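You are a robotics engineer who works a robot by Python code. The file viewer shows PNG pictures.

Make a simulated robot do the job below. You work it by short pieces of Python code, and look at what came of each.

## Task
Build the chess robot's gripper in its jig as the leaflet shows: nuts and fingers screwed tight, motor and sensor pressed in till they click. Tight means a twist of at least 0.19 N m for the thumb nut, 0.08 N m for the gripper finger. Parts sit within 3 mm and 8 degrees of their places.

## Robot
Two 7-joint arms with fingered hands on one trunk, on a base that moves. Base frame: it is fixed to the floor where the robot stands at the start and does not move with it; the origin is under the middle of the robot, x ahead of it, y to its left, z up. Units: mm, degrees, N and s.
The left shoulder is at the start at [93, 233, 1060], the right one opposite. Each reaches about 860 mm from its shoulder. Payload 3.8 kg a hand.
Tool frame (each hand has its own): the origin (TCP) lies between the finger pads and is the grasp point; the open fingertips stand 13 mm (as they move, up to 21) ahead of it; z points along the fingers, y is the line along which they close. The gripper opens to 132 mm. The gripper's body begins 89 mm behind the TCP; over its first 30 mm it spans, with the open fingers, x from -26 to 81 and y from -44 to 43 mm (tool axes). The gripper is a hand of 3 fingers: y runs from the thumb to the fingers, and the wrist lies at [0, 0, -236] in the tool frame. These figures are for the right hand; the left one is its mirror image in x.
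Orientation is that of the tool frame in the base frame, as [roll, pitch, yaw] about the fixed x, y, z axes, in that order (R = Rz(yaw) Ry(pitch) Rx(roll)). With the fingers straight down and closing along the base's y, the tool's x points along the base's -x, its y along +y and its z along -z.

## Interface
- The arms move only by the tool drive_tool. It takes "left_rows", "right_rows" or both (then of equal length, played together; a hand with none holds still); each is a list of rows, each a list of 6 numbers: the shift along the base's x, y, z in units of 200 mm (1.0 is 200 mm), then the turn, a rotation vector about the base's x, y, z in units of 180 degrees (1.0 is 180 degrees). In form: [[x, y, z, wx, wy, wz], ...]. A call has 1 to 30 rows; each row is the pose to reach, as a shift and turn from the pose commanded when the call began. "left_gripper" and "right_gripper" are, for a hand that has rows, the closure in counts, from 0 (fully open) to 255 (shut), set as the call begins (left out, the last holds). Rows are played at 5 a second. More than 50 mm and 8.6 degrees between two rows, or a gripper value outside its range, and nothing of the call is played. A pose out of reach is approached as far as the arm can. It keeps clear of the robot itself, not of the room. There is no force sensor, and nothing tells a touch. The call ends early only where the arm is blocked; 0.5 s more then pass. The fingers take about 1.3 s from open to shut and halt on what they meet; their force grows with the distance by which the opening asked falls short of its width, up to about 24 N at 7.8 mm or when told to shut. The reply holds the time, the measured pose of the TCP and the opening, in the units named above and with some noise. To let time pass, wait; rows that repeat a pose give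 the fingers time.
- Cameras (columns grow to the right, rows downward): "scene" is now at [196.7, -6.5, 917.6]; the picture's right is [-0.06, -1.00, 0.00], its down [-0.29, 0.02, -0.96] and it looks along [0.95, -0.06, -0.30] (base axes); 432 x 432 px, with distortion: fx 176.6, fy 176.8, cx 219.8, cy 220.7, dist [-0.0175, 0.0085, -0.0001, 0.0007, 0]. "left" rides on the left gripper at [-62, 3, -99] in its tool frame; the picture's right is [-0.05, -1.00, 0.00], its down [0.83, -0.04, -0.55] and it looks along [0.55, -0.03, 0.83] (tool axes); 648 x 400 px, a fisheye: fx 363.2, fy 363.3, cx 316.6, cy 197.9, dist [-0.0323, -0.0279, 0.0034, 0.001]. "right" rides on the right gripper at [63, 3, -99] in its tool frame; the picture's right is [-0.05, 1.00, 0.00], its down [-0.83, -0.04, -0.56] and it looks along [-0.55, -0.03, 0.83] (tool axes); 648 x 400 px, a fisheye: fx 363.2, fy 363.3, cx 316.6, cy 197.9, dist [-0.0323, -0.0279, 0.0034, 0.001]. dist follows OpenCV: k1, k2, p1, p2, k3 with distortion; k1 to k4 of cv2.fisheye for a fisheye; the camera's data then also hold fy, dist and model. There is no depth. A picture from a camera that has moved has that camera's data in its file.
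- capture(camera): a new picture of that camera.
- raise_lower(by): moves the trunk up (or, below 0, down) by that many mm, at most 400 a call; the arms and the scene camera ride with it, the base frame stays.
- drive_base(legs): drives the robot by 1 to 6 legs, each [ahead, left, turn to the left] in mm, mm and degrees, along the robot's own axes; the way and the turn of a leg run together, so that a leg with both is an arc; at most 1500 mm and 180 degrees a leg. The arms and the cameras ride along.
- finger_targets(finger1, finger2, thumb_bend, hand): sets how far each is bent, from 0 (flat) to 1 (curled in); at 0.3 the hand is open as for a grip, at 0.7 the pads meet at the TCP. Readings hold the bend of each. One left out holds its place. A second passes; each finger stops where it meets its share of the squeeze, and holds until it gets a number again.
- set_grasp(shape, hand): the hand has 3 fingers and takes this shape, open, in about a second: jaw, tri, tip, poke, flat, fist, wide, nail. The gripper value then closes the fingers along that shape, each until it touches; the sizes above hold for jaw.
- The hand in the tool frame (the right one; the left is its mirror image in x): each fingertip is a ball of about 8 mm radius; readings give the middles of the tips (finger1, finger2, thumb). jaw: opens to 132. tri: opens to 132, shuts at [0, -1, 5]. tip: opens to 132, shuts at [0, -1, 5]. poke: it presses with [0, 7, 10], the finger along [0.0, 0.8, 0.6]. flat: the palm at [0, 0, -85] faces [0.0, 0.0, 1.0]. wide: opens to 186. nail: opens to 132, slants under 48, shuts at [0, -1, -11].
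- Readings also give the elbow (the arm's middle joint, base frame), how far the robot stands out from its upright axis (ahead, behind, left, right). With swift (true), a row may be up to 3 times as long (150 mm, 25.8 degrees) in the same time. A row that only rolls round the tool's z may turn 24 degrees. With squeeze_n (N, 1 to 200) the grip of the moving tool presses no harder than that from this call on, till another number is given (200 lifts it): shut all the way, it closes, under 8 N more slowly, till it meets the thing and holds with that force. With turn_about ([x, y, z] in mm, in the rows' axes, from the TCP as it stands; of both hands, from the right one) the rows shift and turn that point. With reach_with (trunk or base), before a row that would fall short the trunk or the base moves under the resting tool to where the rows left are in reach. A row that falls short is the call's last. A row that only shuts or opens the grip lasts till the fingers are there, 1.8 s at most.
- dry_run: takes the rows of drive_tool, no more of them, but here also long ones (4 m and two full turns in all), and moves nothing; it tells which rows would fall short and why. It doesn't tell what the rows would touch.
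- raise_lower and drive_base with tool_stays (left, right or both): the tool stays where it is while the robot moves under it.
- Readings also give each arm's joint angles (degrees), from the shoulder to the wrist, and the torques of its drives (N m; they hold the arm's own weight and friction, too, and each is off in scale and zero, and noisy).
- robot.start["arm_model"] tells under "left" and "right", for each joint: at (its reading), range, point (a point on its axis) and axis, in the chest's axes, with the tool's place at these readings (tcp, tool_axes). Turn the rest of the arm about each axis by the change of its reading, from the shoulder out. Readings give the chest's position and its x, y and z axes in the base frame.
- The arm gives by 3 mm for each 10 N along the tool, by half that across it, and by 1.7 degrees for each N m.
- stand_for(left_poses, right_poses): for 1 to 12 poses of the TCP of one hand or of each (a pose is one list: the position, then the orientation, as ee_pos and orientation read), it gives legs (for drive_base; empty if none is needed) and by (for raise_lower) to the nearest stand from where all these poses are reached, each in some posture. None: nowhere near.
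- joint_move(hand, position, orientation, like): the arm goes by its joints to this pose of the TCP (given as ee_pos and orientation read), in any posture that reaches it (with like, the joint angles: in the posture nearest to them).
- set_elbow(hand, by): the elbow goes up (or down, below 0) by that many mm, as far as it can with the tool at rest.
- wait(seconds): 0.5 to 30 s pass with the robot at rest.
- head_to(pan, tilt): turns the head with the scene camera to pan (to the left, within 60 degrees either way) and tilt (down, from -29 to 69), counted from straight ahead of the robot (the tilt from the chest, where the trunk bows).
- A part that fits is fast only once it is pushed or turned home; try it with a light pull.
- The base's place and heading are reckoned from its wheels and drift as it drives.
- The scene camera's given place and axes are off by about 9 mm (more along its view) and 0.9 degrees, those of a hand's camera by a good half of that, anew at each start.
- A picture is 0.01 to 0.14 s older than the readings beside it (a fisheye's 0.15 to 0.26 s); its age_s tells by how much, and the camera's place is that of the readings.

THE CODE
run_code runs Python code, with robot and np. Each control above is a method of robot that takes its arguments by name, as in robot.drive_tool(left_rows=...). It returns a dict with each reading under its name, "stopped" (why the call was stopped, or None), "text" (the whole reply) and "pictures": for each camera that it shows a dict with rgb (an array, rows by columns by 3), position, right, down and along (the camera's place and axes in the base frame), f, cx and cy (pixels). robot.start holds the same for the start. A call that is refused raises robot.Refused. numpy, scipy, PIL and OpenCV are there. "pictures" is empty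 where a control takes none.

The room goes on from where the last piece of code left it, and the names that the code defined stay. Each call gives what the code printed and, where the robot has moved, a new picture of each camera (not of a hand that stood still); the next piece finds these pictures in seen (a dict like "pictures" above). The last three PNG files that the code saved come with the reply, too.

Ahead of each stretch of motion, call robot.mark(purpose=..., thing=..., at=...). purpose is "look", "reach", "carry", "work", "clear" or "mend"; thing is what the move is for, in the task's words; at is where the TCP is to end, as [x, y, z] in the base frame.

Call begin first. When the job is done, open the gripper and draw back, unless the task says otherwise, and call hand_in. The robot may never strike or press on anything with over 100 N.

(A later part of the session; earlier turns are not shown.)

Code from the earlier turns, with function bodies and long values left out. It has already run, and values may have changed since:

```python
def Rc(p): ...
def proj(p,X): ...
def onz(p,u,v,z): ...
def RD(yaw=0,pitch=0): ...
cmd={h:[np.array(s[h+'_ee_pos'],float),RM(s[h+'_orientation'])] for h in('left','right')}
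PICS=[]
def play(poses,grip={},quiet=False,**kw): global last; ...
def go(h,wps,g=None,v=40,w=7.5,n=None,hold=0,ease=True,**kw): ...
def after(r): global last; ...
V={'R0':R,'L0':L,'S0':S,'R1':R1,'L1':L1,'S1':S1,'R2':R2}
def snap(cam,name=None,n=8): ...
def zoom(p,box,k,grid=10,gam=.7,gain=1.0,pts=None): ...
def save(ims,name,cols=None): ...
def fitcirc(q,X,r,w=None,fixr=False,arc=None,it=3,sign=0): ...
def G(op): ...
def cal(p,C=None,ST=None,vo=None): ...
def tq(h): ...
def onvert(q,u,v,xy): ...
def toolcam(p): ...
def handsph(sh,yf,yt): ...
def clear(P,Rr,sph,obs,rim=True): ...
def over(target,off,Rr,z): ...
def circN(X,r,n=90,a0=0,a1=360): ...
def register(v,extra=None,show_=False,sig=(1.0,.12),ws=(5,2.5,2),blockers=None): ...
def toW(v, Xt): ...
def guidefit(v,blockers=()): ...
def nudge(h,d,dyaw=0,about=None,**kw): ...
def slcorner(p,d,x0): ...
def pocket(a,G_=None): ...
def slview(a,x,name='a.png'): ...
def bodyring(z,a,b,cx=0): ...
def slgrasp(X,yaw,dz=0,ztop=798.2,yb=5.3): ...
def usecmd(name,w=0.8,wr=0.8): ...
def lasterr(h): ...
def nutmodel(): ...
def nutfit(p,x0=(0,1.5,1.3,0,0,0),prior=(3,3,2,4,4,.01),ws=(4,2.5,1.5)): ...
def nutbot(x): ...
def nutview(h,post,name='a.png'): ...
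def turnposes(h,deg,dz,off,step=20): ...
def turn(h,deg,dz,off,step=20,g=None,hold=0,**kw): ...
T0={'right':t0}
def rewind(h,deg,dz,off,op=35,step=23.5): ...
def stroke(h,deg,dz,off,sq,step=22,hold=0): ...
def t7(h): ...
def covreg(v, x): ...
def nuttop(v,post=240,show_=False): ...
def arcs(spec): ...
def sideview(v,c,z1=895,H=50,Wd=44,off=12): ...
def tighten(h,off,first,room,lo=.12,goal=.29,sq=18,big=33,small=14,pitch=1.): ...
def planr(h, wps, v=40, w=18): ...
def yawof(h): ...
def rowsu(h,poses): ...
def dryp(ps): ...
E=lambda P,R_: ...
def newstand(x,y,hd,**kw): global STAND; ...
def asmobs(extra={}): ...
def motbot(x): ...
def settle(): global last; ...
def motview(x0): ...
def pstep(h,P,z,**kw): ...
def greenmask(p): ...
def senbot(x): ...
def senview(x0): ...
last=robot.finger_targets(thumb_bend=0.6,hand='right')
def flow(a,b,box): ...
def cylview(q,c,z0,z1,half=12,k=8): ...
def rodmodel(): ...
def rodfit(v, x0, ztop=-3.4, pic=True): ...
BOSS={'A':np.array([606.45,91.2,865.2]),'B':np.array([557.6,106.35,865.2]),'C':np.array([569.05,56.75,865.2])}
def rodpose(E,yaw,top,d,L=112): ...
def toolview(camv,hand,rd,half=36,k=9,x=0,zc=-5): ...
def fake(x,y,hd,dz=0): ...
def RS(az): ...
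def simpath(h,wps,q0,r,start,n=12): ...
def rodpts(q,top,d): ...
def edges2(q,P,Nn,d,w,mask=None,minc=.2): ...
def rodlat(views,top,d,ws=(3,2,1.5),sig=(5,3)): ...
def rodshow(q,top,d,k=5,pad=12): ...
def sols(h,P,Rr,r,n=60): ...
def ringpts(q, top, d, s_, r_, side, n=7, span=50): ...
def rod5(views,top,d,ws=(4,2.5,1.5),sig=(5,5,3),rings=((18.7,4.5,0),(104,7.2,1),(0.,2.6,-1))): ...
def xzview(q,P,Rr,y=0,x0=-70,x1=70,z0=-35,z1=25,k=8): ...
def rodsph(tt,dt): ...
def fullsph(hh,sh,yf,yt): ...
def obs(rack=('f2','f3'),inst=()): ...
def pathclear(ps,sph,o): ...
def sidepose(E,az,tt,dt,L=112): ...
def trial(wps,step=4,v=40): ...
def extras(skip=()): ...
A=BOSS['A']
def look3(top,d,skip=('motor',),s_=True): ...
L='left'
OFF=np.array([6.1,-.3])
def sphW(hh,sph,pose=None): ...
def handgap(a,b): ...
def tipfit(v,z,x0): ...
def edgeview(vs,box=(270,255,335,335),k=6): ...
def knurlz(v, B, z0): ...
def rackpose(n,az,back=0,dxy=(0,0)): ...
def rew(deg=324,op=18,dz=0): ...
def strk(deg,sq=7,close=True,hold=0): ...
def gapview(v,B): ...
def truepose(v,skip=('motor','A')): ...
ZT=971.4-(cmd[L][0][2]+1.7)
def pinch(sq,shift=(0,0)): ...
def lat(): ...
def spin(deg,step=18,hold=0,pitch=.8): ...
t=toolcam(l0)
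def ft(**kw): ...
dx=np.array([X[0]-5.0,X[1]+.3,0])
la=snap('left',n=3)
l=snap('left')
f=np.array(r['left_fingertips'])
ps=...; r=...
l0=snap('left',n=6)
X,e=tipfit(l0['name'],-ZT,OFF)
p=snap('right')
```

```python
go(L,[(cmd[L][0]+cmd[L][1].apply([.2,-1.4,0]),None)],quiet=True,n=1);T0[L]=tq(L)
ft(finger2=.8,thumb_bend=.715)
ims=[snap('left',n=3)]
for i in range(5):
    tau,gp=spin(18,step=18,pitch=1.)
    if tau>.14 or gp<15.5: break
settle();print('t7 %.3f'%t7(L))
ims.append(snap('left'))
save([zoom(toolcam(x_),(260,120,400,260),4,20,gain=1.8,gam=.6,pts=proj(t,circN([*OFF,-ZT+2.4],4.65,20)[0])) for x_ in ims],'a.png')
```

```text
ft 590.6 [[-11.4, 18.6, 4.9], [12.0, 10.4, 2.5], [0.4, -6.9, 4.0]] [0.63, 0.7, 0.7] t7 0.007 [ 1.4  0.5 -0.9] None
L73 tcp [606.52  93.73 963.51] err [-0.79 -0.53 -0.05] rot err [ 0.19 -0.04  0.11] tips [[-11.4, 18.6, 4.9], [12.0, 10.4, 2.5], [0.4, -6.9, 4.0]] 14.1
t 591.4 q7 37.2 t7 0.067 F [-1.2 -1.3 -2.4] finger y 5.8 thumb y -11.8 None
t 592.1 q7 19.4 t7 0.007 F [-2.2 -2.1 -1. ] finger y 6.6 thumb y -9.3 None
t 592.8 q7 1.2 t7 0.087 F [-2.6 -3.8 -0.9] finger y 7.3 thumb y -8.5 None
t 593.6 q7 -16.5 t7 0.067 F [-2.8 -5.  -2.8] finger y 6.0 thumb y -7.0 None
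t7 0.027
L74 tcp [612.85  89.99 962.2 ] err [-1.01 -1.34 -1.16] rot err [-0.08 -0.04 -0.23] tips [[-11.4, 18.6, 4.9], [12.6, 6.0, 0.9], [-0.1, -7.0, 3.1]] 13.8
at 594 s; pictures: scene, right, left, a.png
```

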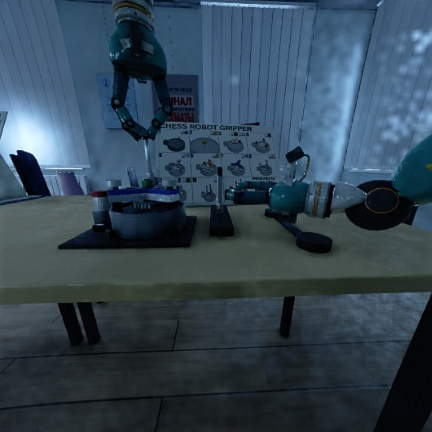

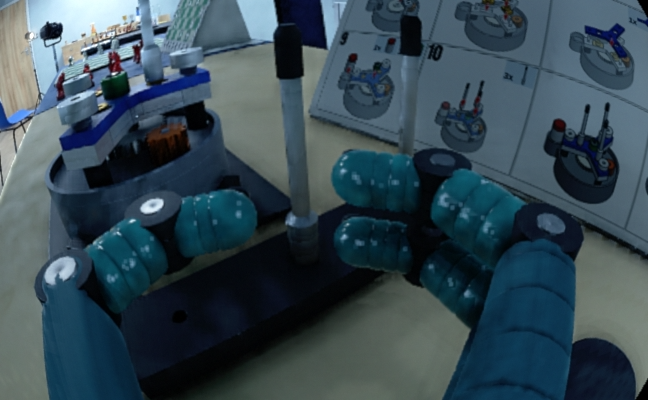

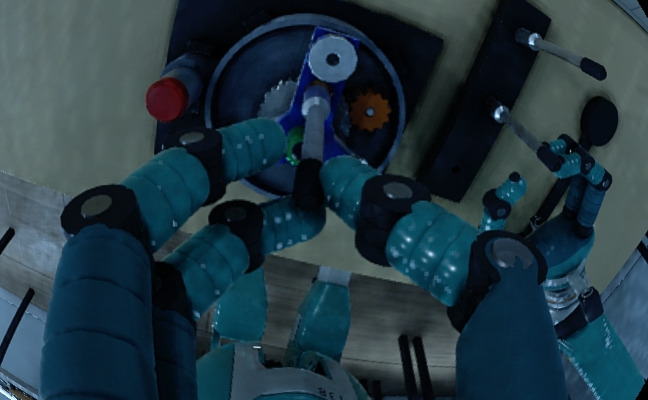

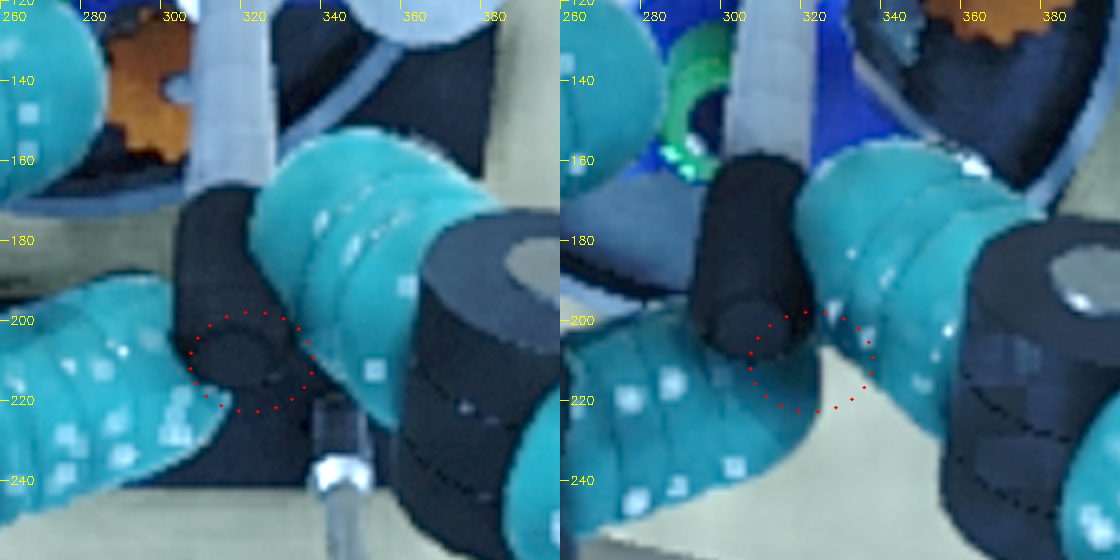

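```python
def asymsph(y1,y2,yt):
    out=[]
    for x,yy in((-12,y1),(12,y2)):
        s_=handsph('tri',yy,yt);out.append(s_[s_[:,0]==x]);out.append(np.array([[x+dx,yy+a,5+b,1.2] for dx in(-5,0,5) for a,b in((-.5,10),(5,7.5),(10,5))]))
    s_=handsph('tri',y2,yt);out.append(s_[s_[:,0]==0]);out.append(np.array([[dx,-yt-a,4.2+b,1.2] for dx in(-5,0,5) for a,b in((4,10),(8,6),(11,2))]))
    return np.vstack(out)
UAZ={'A':11.8,'B':131.8,'C':-108.2};LOFF=np.array([-1.6,.6,.8]);OK2=np.array([6.,-.3])
for n,inst in(('A',''),('B','A'),('C','AB')):
    print(n,[[clear(over(BOSS[n],OK2,RD(UAZ[n]-ps_),888.5),RD(UAZ[n]-ps_),asymsph(45,a,b),obs(inst=inst)) for a,b in((12.4,12.8),(22,23))] for ps_ in(-3,3,20,40)])
robot.mark(purpose='mend',thing='gripper finger',at=over(A,OK2,RD(9),888).tolist())
r=ft(finger1=.48,finger2=.61,thumb_bend=.61)
f=np.array(r['left_fingertips'])
if f[1,1]>17 and f[2,1]<-17:
    P=over(A,OK2,RD(9),908)-LOFF
    go(L,[(P+[0,0,35],RD(12)),(P,RD(9))],v=14,hold=2);T0[L]=tq(L)
    l=snap('left');p=snap('right');t=toolcam(l)
    save([zoom(t,(200,60,440,280),4,20,gain=1.8,gam=.6,pts=proj(t,circN([*OK2,908-887.7],7.4,24)[0])),zoom(cal(p),(60,0,240,130),5,20,gain=1.4)],'a.png')
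```

```text
A [[(1.6, 'nutA'), (7.7, 'nutA')], [(3.0, 'nutA'), (9.7, 'nutA')], [(6.7, 'nutA'), (12.2, 'armA35')], [(6.1, 'nutA'), (6.6, 'nutA')]]
B [[(0.9, 'nutB'), (7.0, 'nutB')], [(2.2, 'nutB'), (8.9, 'nutB')], [(5.9, 'nutB'), (12.3, 'armB35')], [(5.6, 'nutB'), (6.0, 'FA')]]
C [[(1.6, 'nutC'), (7.9, 'nutC')], [(3.0, 'nutC'), (9.8, 'nutC')], [(6.7, 'nutC'), (11.8, 'armC35')], [(5.5, 'nutC'), (5.8, 'FB')]]
ft 595.2 [[-11.5, 44.7, 4.5], [11.6, 23.1, 4.9], [0.3, -23.9, 3.6]] [0.48, 0.61, 0.6] t7 -0.003 [ 0.3  0.2 -1.2] None
t 597.1 stopped None
  left [613.2, 93.9, 907.6] [179.7, 0.0, -170.9] open 54.0 q [126.6, 55.9, -79.2, 87.7, -76.7, 93.0, -32.6] err [-0.73  2.07  0.4 ]
L75 tcp [611.64  91.84 907.83] err [-2.29  0.    0.63] rot err [0.11 0.14 0.03] tips [[-11.5, 44.7, 4.5], [11.6, 23.1, 4.9], [0.3, -23.9, 3.6]] 54.0
R135 tcp [648.   -67.64 850.99] err [-1.29  0.35  0.99] rot err [ 0.25  0.18 -0.14] tips [[12.9, 18.7, -10.1], [-12.0, 18.7, -11.9], [0.0, -20.3, -12.2]] 20.7
at 597 s; pictures: scene, right, left, a.png
```

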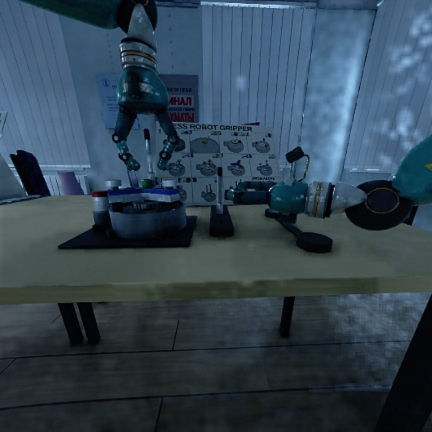

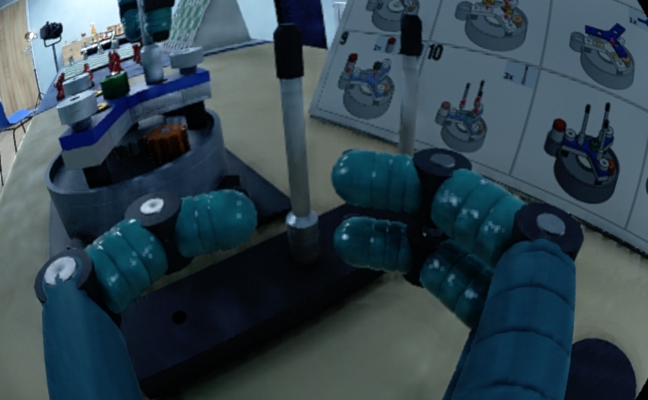

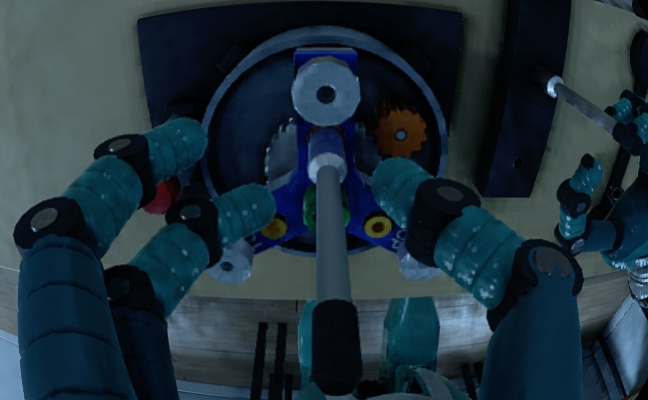

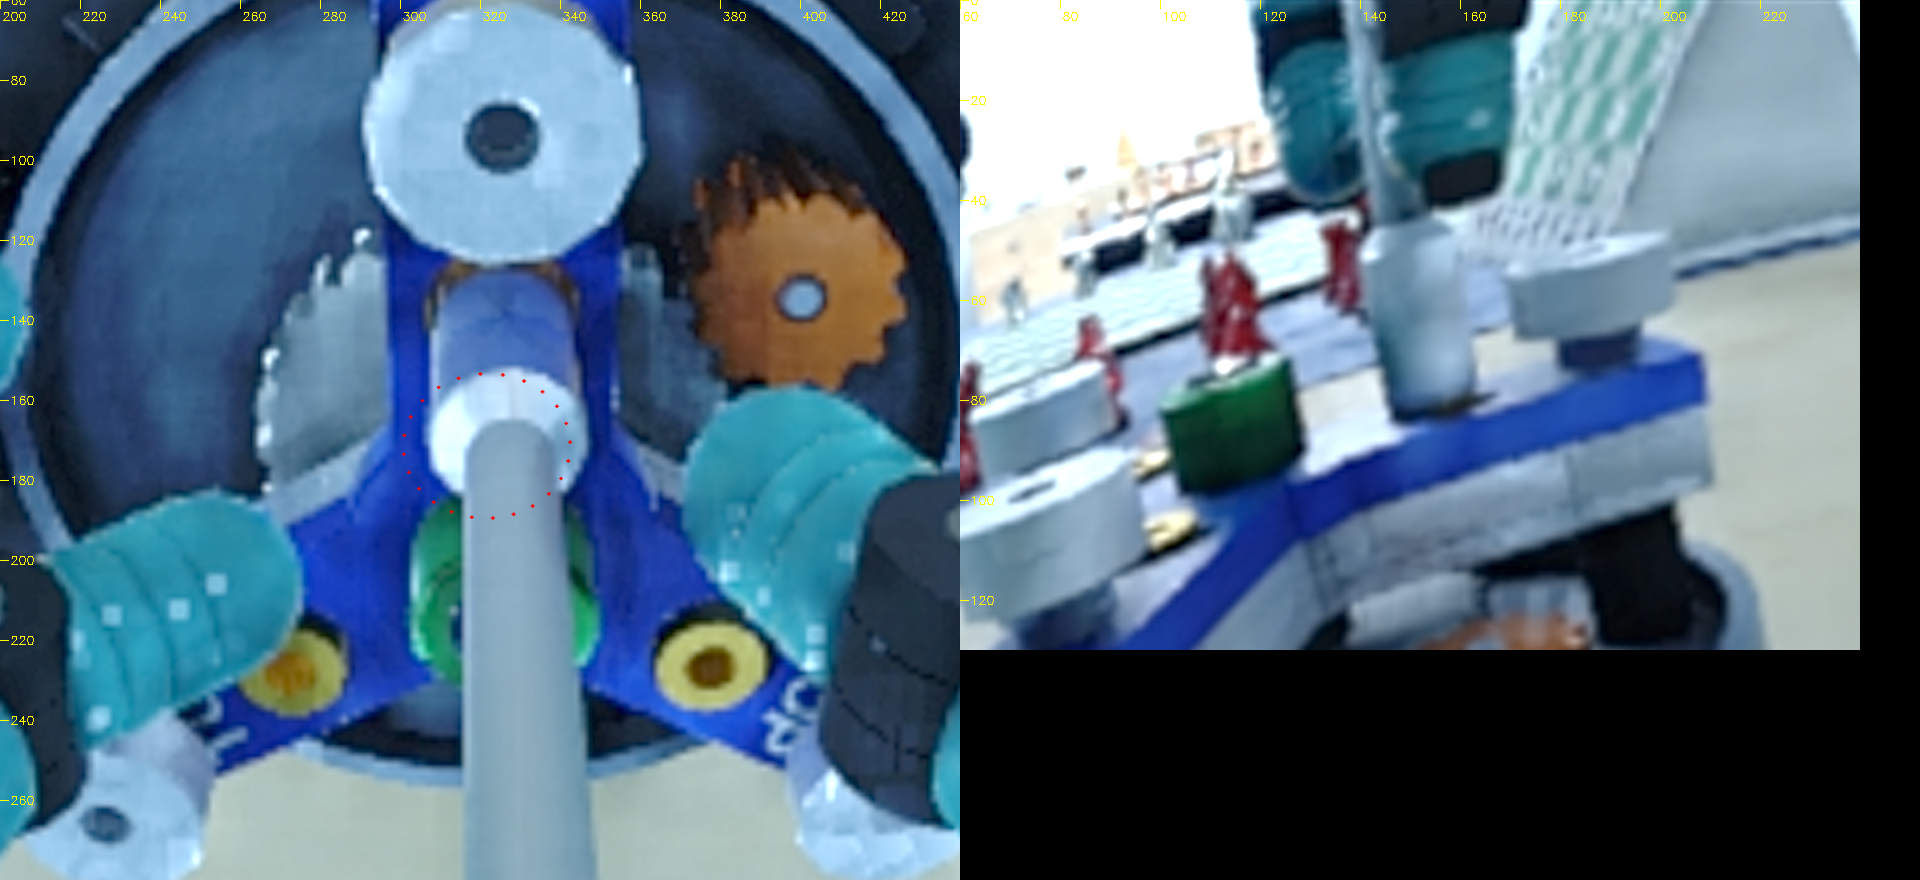

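```python
def knurlfit(v,n,x0):
    e=truepose(v,skip=('motor',n));q=cal(V[v]);az=np.degrees(np.arctan2(*(q['position']-BOSS[n])[[1,0]]))
    X,r_,er=fitcirc(q,[x0[0],x0[1],887.7],7.0,arc=(az-115,az+115),w=2.,it=4);print('true-cmd',e,'knurl',X,r_,er);return X,e
X,e=knurlfit('L75','A',onz(cal(V['L75']),327,169,887.7))
ql=cal(V['L75']);t=toolcam(V['L75']);Xt=(X-ql['position'])@Rc(ql)@Rc(t).T+t['position'];print('tool',Xt)
usecmd('R135',w=.3);register('R135',extra=extras(('motor','A','B','C')),sig=(2,.1),ws=(4,2.5,1.5));qr=cal(V['R135'])
th=toW('L75',[0,-23.9,3.6]);nl=toW('L75',[0,-28,14]);print('thumb',th,proj(qr,th),'nail end',proj(qr,nl),onvert(qr,162,40,nl[:2]))
```

```text
L75 reg [-2.51  0.66  1.04  0.31 -0.03 -0.43] n 233 med px 0.27
true-cmd [-2.92  1.32  1.06] knurl [607.5   88.22 887.7 ] 6.759273232694405 0.20475891268580676
tool [ 4.21 -4.49 20.53]
R135 reg [-5.72 -0.66 -0.45  0.21  0.08 -0.98] n 231 med px 0.21
thumb [614.57  69.55 904.51] [[157.5   24.29]] nail end [[160.74  40.25]] [615.97  65.55 894.04]
at 597 s; pictures: none, as the robot has not moved
```

```python
for v in('R131','R133','R134','R135'):
    print(v,'nutC',flow(V['R128'],V[v],(50,85,105,165)),'nutA',flow(V['R128'],V[v],(165,52,212,100)),'wall',flow(V['R128'],V[v],(44,140,130,235)),'plate',flow(V['R128'],V[v],(225,150,290,215)),'leaflet',flow(V['R128'],V[v],(430,20,600,130)))
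save([zoom(cal(V[v]),(30,0,300,260),3,20,gain=1.7,gam=.6) for v in('R134','R135')],'a.png')
s=snap('scene')
save([zoom(cal(V[v]),(50,170,240,260),8,10,gain=2.2,gam=.55) for v in('S65',s['name'])],'b.png',1)
```

```text
R131 nutC (array([-0.83,  1.32], dtype=float32), 0.973) nutA (array([-0.55,  1.14], dtype=float32), 0.966) wall (array([-0.91,  1.3 ], dtype=float32), 0.983) plate (array([-0.63,  0.36], dtype=float32), 0.988) leaflet (array([-0.65,  0.9 ], dtype=float32), 0.993)
R133 nutC (array([-1.61,  0.7 ], dtype=float32), 0.925) nutA (array([0.2 , 0.41], dtype=float32), 0.938) wall (array([-1.39,  1.27], dtype=float32), 0.943) plate (array([-0.28, -0.04], dtype=float32), 0.99) leaflet (array([-0.35, -0.24], dtype=float32), 0.978)
R134 nutC (array([-1.45,  0.63], dtype=float32), 0.91) nutA (array([0.27, 0.2 ], dtype=float32), 0.93) wall (array([-1.24,  1.18], dtype=float32), 0.95) plate (array([-0.33, -0.04], dtype=float32), 0.981) leaflet (array([-0.25, -0.24], dtype=float32), 0.985)
R135 nutC (array([ 1.58, -0.34], dtype=float32), 0.94) nutA (array([ 1.94, -0.96], dtype=float32), 0.942) wall (array([ 1.83, -0.39], dtype=float32), 0.958) plate (array([-0.14,  0.06], dtype=float32), 0.993) leaflet (array([-0.28, -0.2 ], dtype=float32), 0.988)
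S66
at 597 s; pictures: a.png, b.png
```

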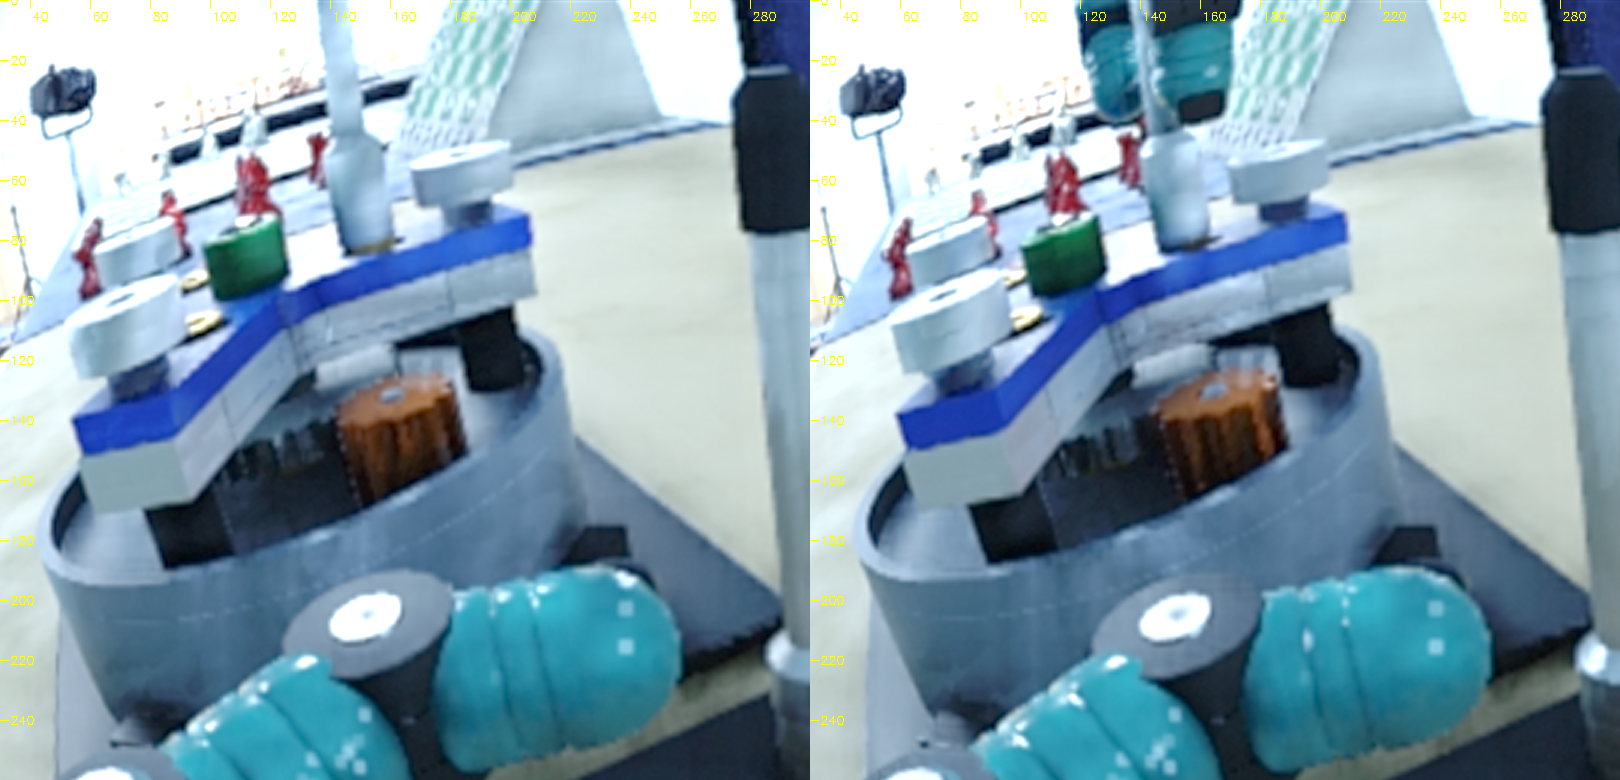

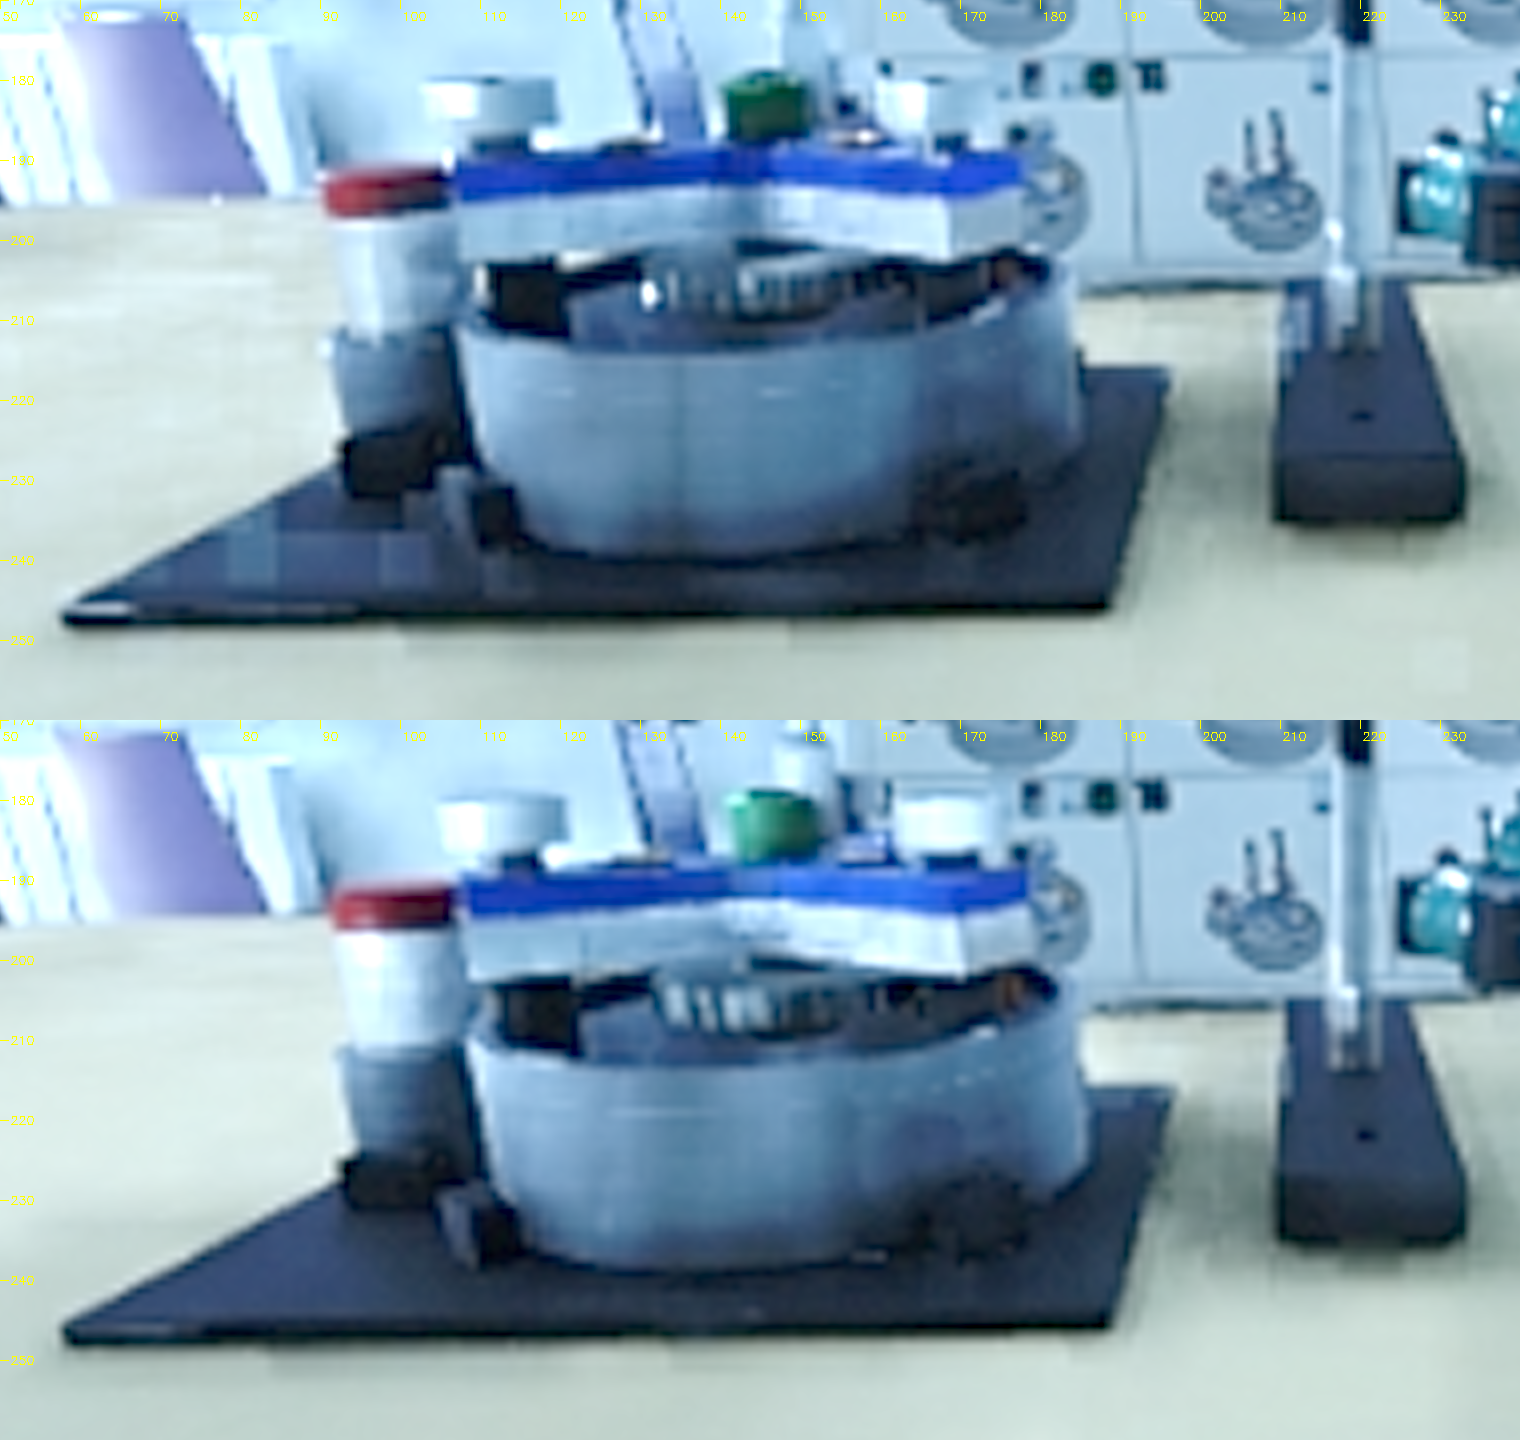

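```python
Xt=onz(t,327,169,20.5);print(Xt)
P=cmd[L][0]+cmd[L][1].apply([Xt[0]-OK2[0],Xt[1]-OK2[1],0])
go(L,[([P[0],P[1],893],None)],v=8,quiet=True);print(lat())
go(L,[([P[0],P[1],887.6],None)],v=4,quiet=True,hold=2);print(lat());T0[L]=tq(L)
l=snap('left');p=snap('right');t=toolcam(l);s=snap('scene')
save([zoom(t,(220,100,440,280),4,20,gain=1.8,gam=.6,pts=proj(t,circN([*OK2,1.],7.,24)[0])),zoom(cal(p),(90,0,220,110),6,20,gain=1.4)],'a.png')
save([zoom(cal(s),(100,90,200,200),8,10,gain=2.2,gam=.55)],'b.png')
```

```text
[ 4.85 -2.15 20.5 ]
[-0.3 -0.2 -0.1]
[ 0.4 -0.1 -0.6]
L76 tcp [614.24  90.47 888.65] err [-1.11  0.28  1.05] rot err [0.2  0.09 0.06] tips [[-11.5, 44.7, 4.5], [11.6, 23.1, 4.9], [0.3, -23.9, 3.6]] 54.0
R136 tcp [647.98 -67.64 850.88] err [-1.3   0.35  0.88] rot err [ 0.25  0.18 -0.13] tips [[12.9, 18.7, -10.1], [-12.0, 18.7, -11.9], [0.0, -20.3, -12.2]] 20.7
S67
at 599 s; pictures: scene, left, a.png, b.png
```

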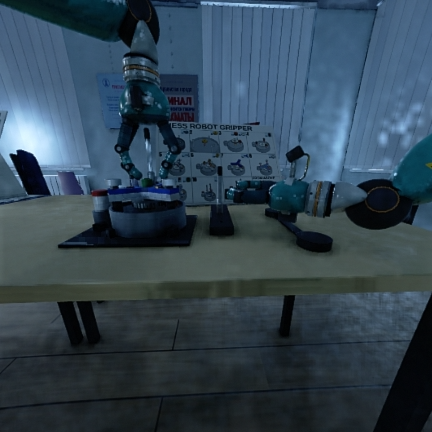

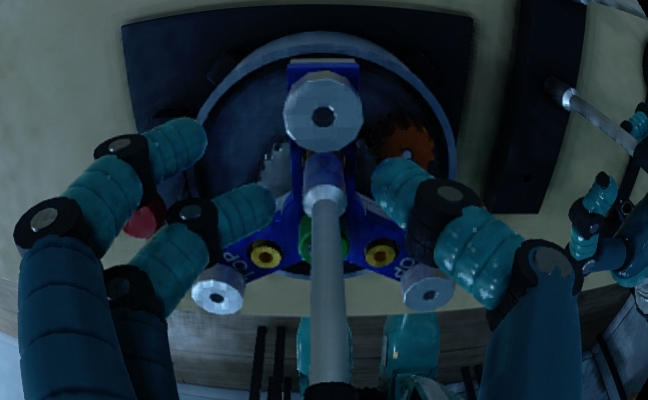

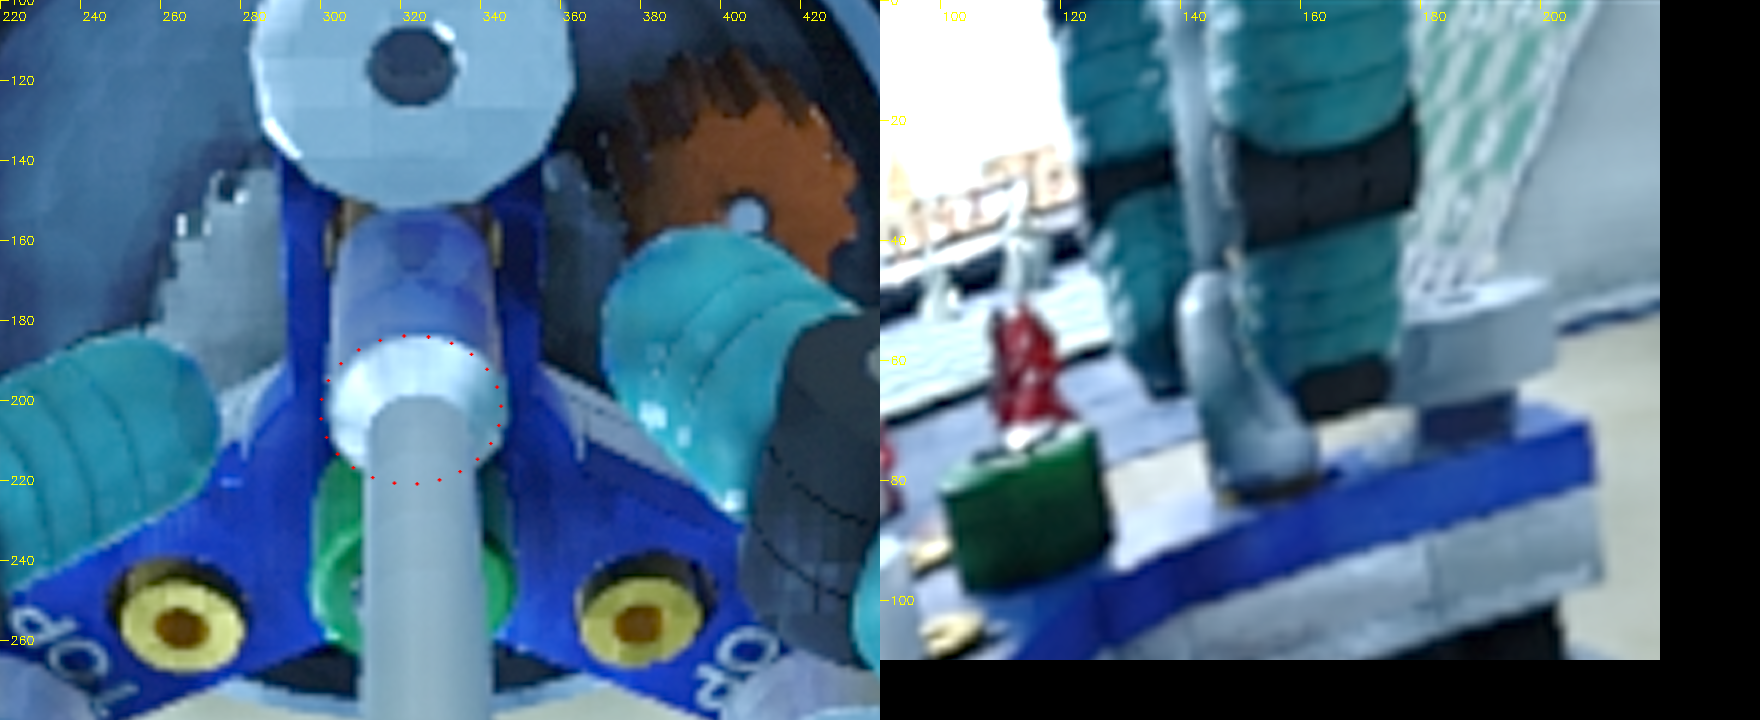

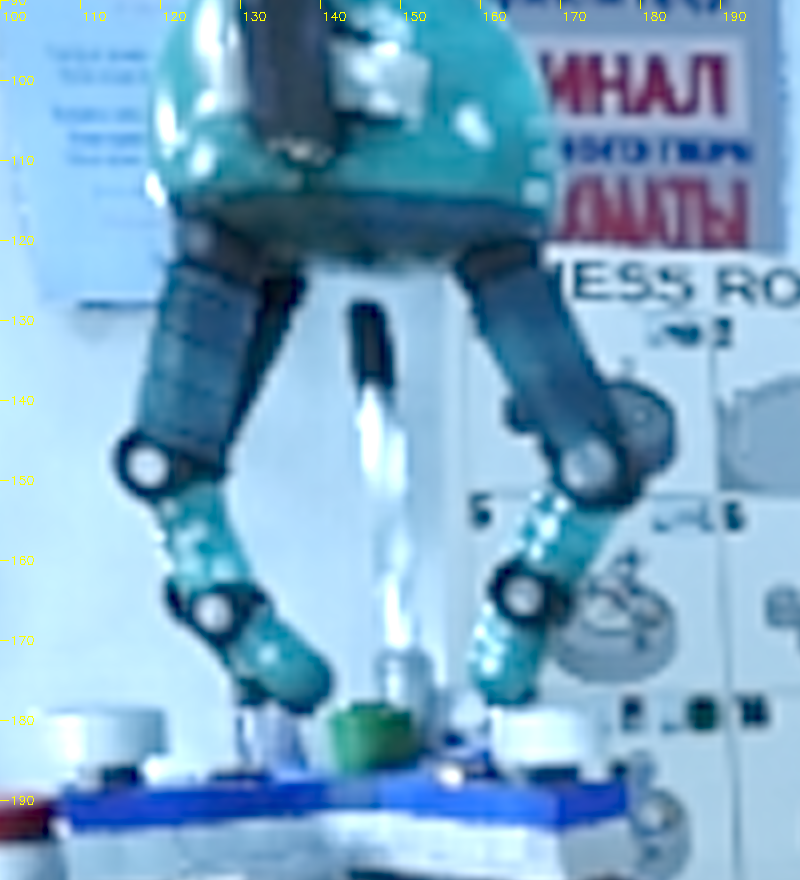

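```python
robot.mark(purpose='work',thing='gripper finger',at=cmd[L][0].tolist())
go(L,[(cmd[L][0]+cmd[L][1].apply([0,-.6,.7]),None)],quiet=True,n=1)
ft(finger2=.71,thumb_bend=.70)
ims=[snap('left',n=3)];tot=0
for i in range(4):
    tau,gp=spin(12 if i==0 else 8,step=12,pitch=1.);tot+=12 if i==0 else 8
    if tau>.16 or gp<19 or np.linalg.norm(lat()[:2])>4.5: break
ims.append(snap('left'));print(tot)
save([zoom(toolcam(x_),(240,120,420,280),4,20,gain=1.8,gam=.6,pts=proj(t,circN([*OK2,.3],7.,24)[0])) for x_ in ims],'a.png')
```

```text
ft 600.6 [[-11.5, 44.7, 4.5], [11.8, 13.3, 6.5], [0.5, -10.3, 4.8]] [0.48, 0.66, 0.7] t7 -0.023 [-0.5 -1.6  1.2] None
L77 tcp [614.73  89.88 887.6 ] err [-0.72  0.29  0.7 ] rot err [ 0.22  0.14 -0.02] tips [[-11.5, 44.7, 4.5], [11.8, 13.3, 6.5], [0.5, -10.3, 4.8]] 40.1
t 601.4 q7 -43.7 t7 0.077 F [-0.   0.6  1.5] finger y 11.5 thumb y -12.2 None
t 602.1 q7 -51.7 t7 0.107 F [-0.6 -0.8  0.2] finger y 11.4 thumb y -12.0 None
t 602.7 q7 -59.3 t7 0.067 F [-2.6 -0.9 -0.3] finger y 11.4 thumb y -11.3 None
t 603.3 q7 -67.2 t7 0.147 F [-3.4 -1.5  0.1] finger y 11.4 thumb y -9.3 None
L78 tcp [613.1   84.69 886.7 ] err [-1.94 -1.15 -0.1 ] rot err [0.04 0.18 0.23] tips [[-11.5, 44.7, 4.5], [12.0, 11.4, 6.7], [0.6, -9.3, 3.6]] 40.2
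36
at 603 s; pictures: scene, right, left, a.png
```

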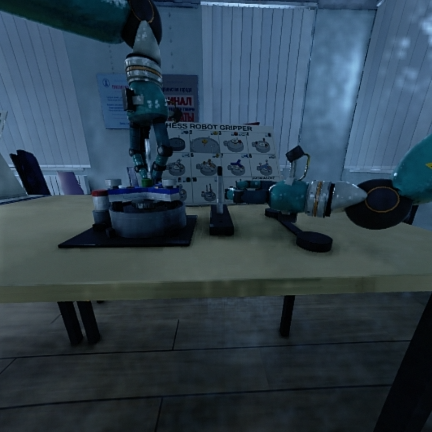

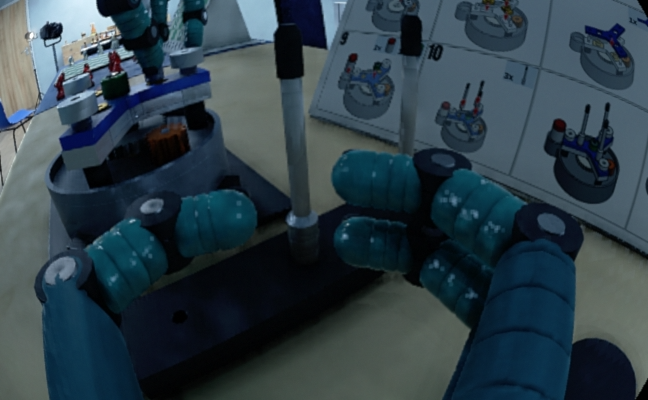

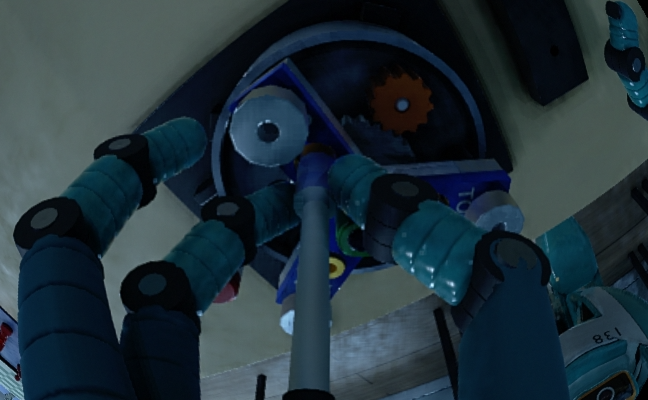

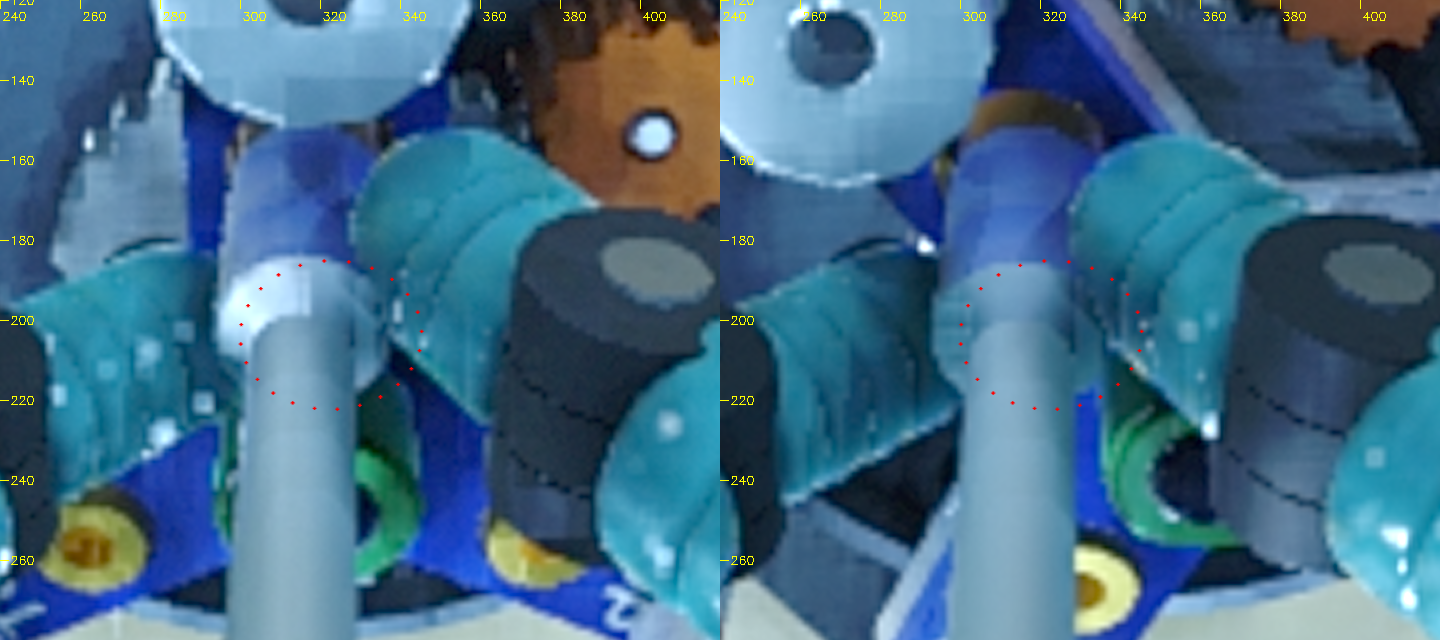

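```python
r=robot.dry_run(left_rows=[[0,0,0,0,0,0]]);print(r['text'][:1500]);print(list(r.keys()))
r=robot.capture(camera='left');print(r['text'][:600]);print(list(r.keys()))
```

```text
every row is in reach
left fingertips at the last pose, as now bent (base frame): [[644.0, 121.0, 883.0], [609.0, 104.0, 880.0], [609.0, 79.0, 883.0]]
['stopped', 'text', 'every row is in reach', 'left fingertips at the last pose, as now bent (base frame)', 'pictures']
taken
['stopped', 'text', 'taken', 'pictures']
at 603 s; pictures: scene
```

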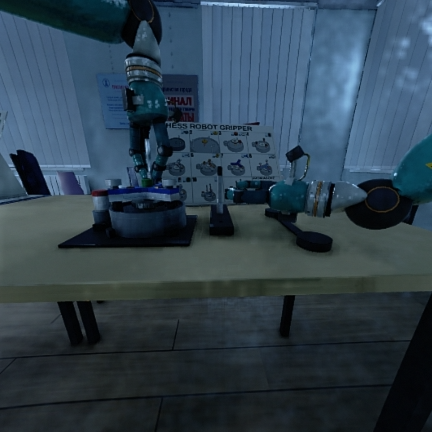

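```python
for i in range(4): settle();print(last['time_s'],'t7 %.3f'%t7(L),lat(),last['left_fingertips'][1:])
# zero of the wrist drive from all stored readings with the left hand free and still
fr=[(p_['t'],p_['rd']['left_joint angles'][6],p_['rd']['left_joint torques'][6]) for p_ in PICS if p_['cam']=='scene' and 440<p_['t']<515]
print(len(fr),np.mean([a[2] for a in fr]),np.std([a[2] for a in fr]))
```

```text
603.8 t7 0.057 [-2.6 -1.5 -0.1] [[11.7, 12.8, 7.0], [0.6, -9.3, 3.6]]
604.3 t7 0.077 [-2.5 -1.8 -0.4] [[11.7, 12.8, 7.0], [0.6, -9.3, 3.6]]
604.8 t7 0.087 [-2.4 -1.8 -0.3] [[11.7, 12.8, 7.0], [0.6, -9.3, 3.6]]
605.4 t7 0.087 [-2.4 -1.8 -0.4] [[11.7, 12.8, 7.0], [0.6, -9.3, 3.6]]
numpy/_core/fromnumeric.py:3860: RuntimeWarning: Mean of empty slice.
  return _methods._mean(a, axis=axis, dtype=dtype,
0 nan nan
at 605 s; pictures: scene
```

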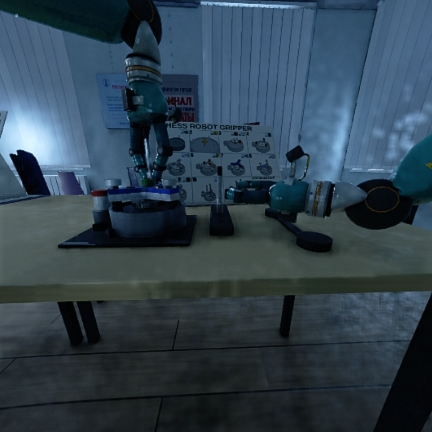

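```python
def rest(n=2):
    v=[]
    for i in range(n): settle();v.append(t7(L))
    f=np.array(last['left_fingertips']);print('  rest t7',np.round(v,3),'F',lat(),'finger',f[1,1:],'thumb',f[2,1:]);return np.mean(v)
r=ft(finger2=.63,thumb_bend=.63);f=np.array(r['left_fingertips'])
if f[1,1]>17 and f[2,1]<-17:
    ps=turnposes(L,-36,-.1,OK2,18);ps+=[ps[-1]]*2;play({L:ps},quiet=True,swift=True,squeeze_n=22);T0[L]=tq(L);print('free %.3f'%t7(L))
    l0=snap('left',n=4);ims=[l0]
save([zoom(toolcam(x_),(240,120,420,280),4,20,gain=1.8,gam=.6,pts=proj(t,circN([*OK2,.3],7.,24)[0])) for x_ in ims],'a.png')
def knurltool(v,z=.3,x0=OK2):
    X,r_,e=fitcirc(toolcam(V[v]),[x0[0],x0[1],z],7.0,arc=(75,285),w=2.,it=4,fixr=True);return X,e
print(knurltool(l0['name']),knurltool('L76',1.),knurltool('L78',.3,[6,2]))
```

```text
ft 606.4 [[-11.5, 44.7, 4.5], [12.7, 20.8, 5.2], [0.0, -21.6, 3.7]] [0.48, 0.63, 0.62] t7 0.007 [-0.3  0.   0.3] None
free 0.047
L79 tcp [614.35  88.77 886.19] err [-1.09 -0.76 -0.71] rot err [0.11 0.2  0.1 ] tips [[-11.5, 44.7, 4.5], [12.5, 19.3, 4.2], [0.0, -21.6, 3.7]] 51.0
(array([ 5.96, -0.01,  0.3 ]), np.float64(0.09569612064296296)) (array([ 6. , -0.9,  1. ]), np.float64(0.046578236553978414)) (array([6.29, 2.33, 0.3 ]), np.float64(0.10147908886832957))
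at 607 s; pictures: scene, right, left, a.png
```

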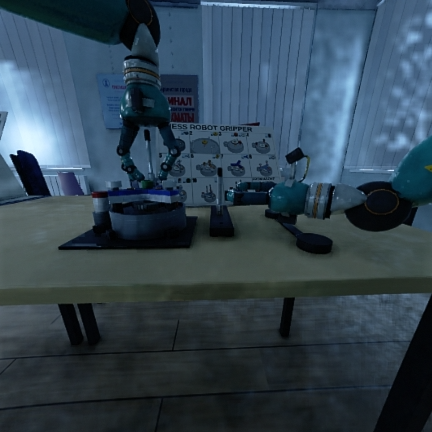

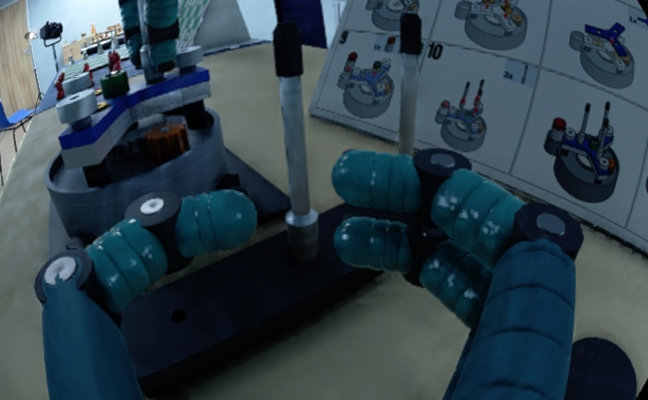

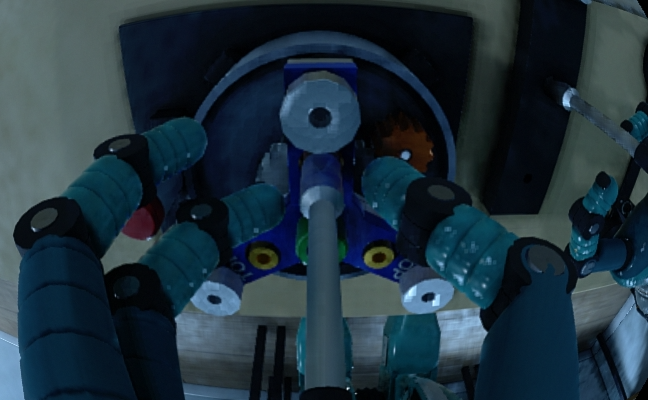

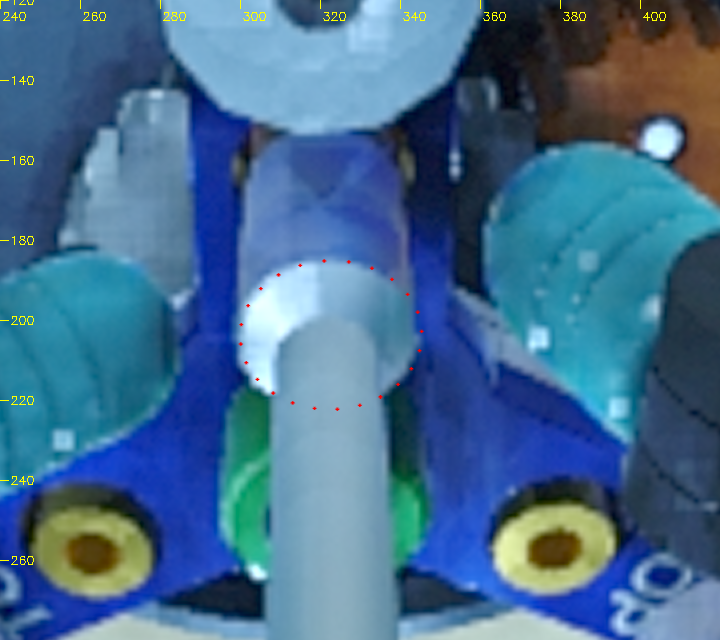

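```python
ft(finger2=.8,thumb_bend=.8);rest(1)
def nullF(gain=.8,lim=2.5):
    F=lat();d=np.clip(F[:2]*gain,-lim,lim)
    if np.linalg.norm(F[:2])>1.5:
        go(L,[(cmd[L][0]+[d[0],d[1],0],None)],quiet=True,n=1);print('  eased',d,'F',lat())
nullF()
ims=[snap('left',n=3)];OFFs=OFF.copy()
X,e=knurltool(ims[0]['name'],.3,[6,1.5]);print(X,e);OFF=X[:2].copy()
for i in range(3):
    tau,gp=spin(12,step=12,pitch=1.);v_=rest(2)
    if v_>.15 or gp<18 or np.linalg.norm(lat()[:2])>5: break
OFF=OFFs
ims.append(snap('left'))
save([zoom(toolcam(x_),(240,120,420,280),4,20,gain=1.8,gam=.6,pts=proj(t,circN([*OK2,.3],7.,24)[0])) for x_ in ims],'a.png')
```

```text
ft 608.4 [[-11.5, 44.7, 4.5], [12.0, 14.3, 3.0], [0.2, -8.6, 2.1]] [0.48, 0.67, 0.68] t7 -0.003 [-0.  -3.2 -0.3] None
  rest t7 [-0.02] F [-0.1 -3.3 -0.3] finger [14.3  3. ] thumb [-8.9  1.4]
  eased [-0.08 -2.5 ] F [ 0.2 -2.  -1.6]
L80 tcp [614.59  87.07 886.26] err [-0.77  0.04 -0.64] rot err [ 0.11  0.26 -0.18] tips [[-11.5, 44.7, 4.5], [12.0, 14.3, 3.0], [0.0, -8.9, 1.4]] 38.8
[6.13 3.35 0.3 ] 0.09631228182654858
t 609.9 q7 -43.4 t7 0.097 F [ 0.3 -1.2 -1.4] finger y 14.3 thumb y -6.6 None
  rest t7 [0.04 0.09] F [ 0.5 -0.6 -2. ] finger [15.2  2.9] thumb [-6.6  0.4]
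t 611.6 q7 -54.8 t7 0.197 F [-0.5 -0.4 -0.2] finger y 15.2 thumb y -6.6 None
  rest t7 [0.14 0.16] F [-0.9 -0.7  0. ] finger [15.2  2.9] thumb [-6.6  0.4]
t 613.3 q7 -66.3 t7 0.107 F [ 0.8 -0.5 -1.7] finger y 15.2 thumb y -6.6 None
  rest t7 [0.14 0.16] F [ 0.9 -0.4 -1.8] finger [15.2  2.9] thumb [-6.6  0.4]
L81 tcp [610.79  82.84 887.77] err [-1.93 -0.77  0.97] rot err [0.24 0.26 0.42] tips [[-11.5, 44.7, 4.5], [12.5, 15.2, 2.9], [-0.3, -6.6, 0.4]] 37.2
at 614 s; pictures: scene, left, a.png
```

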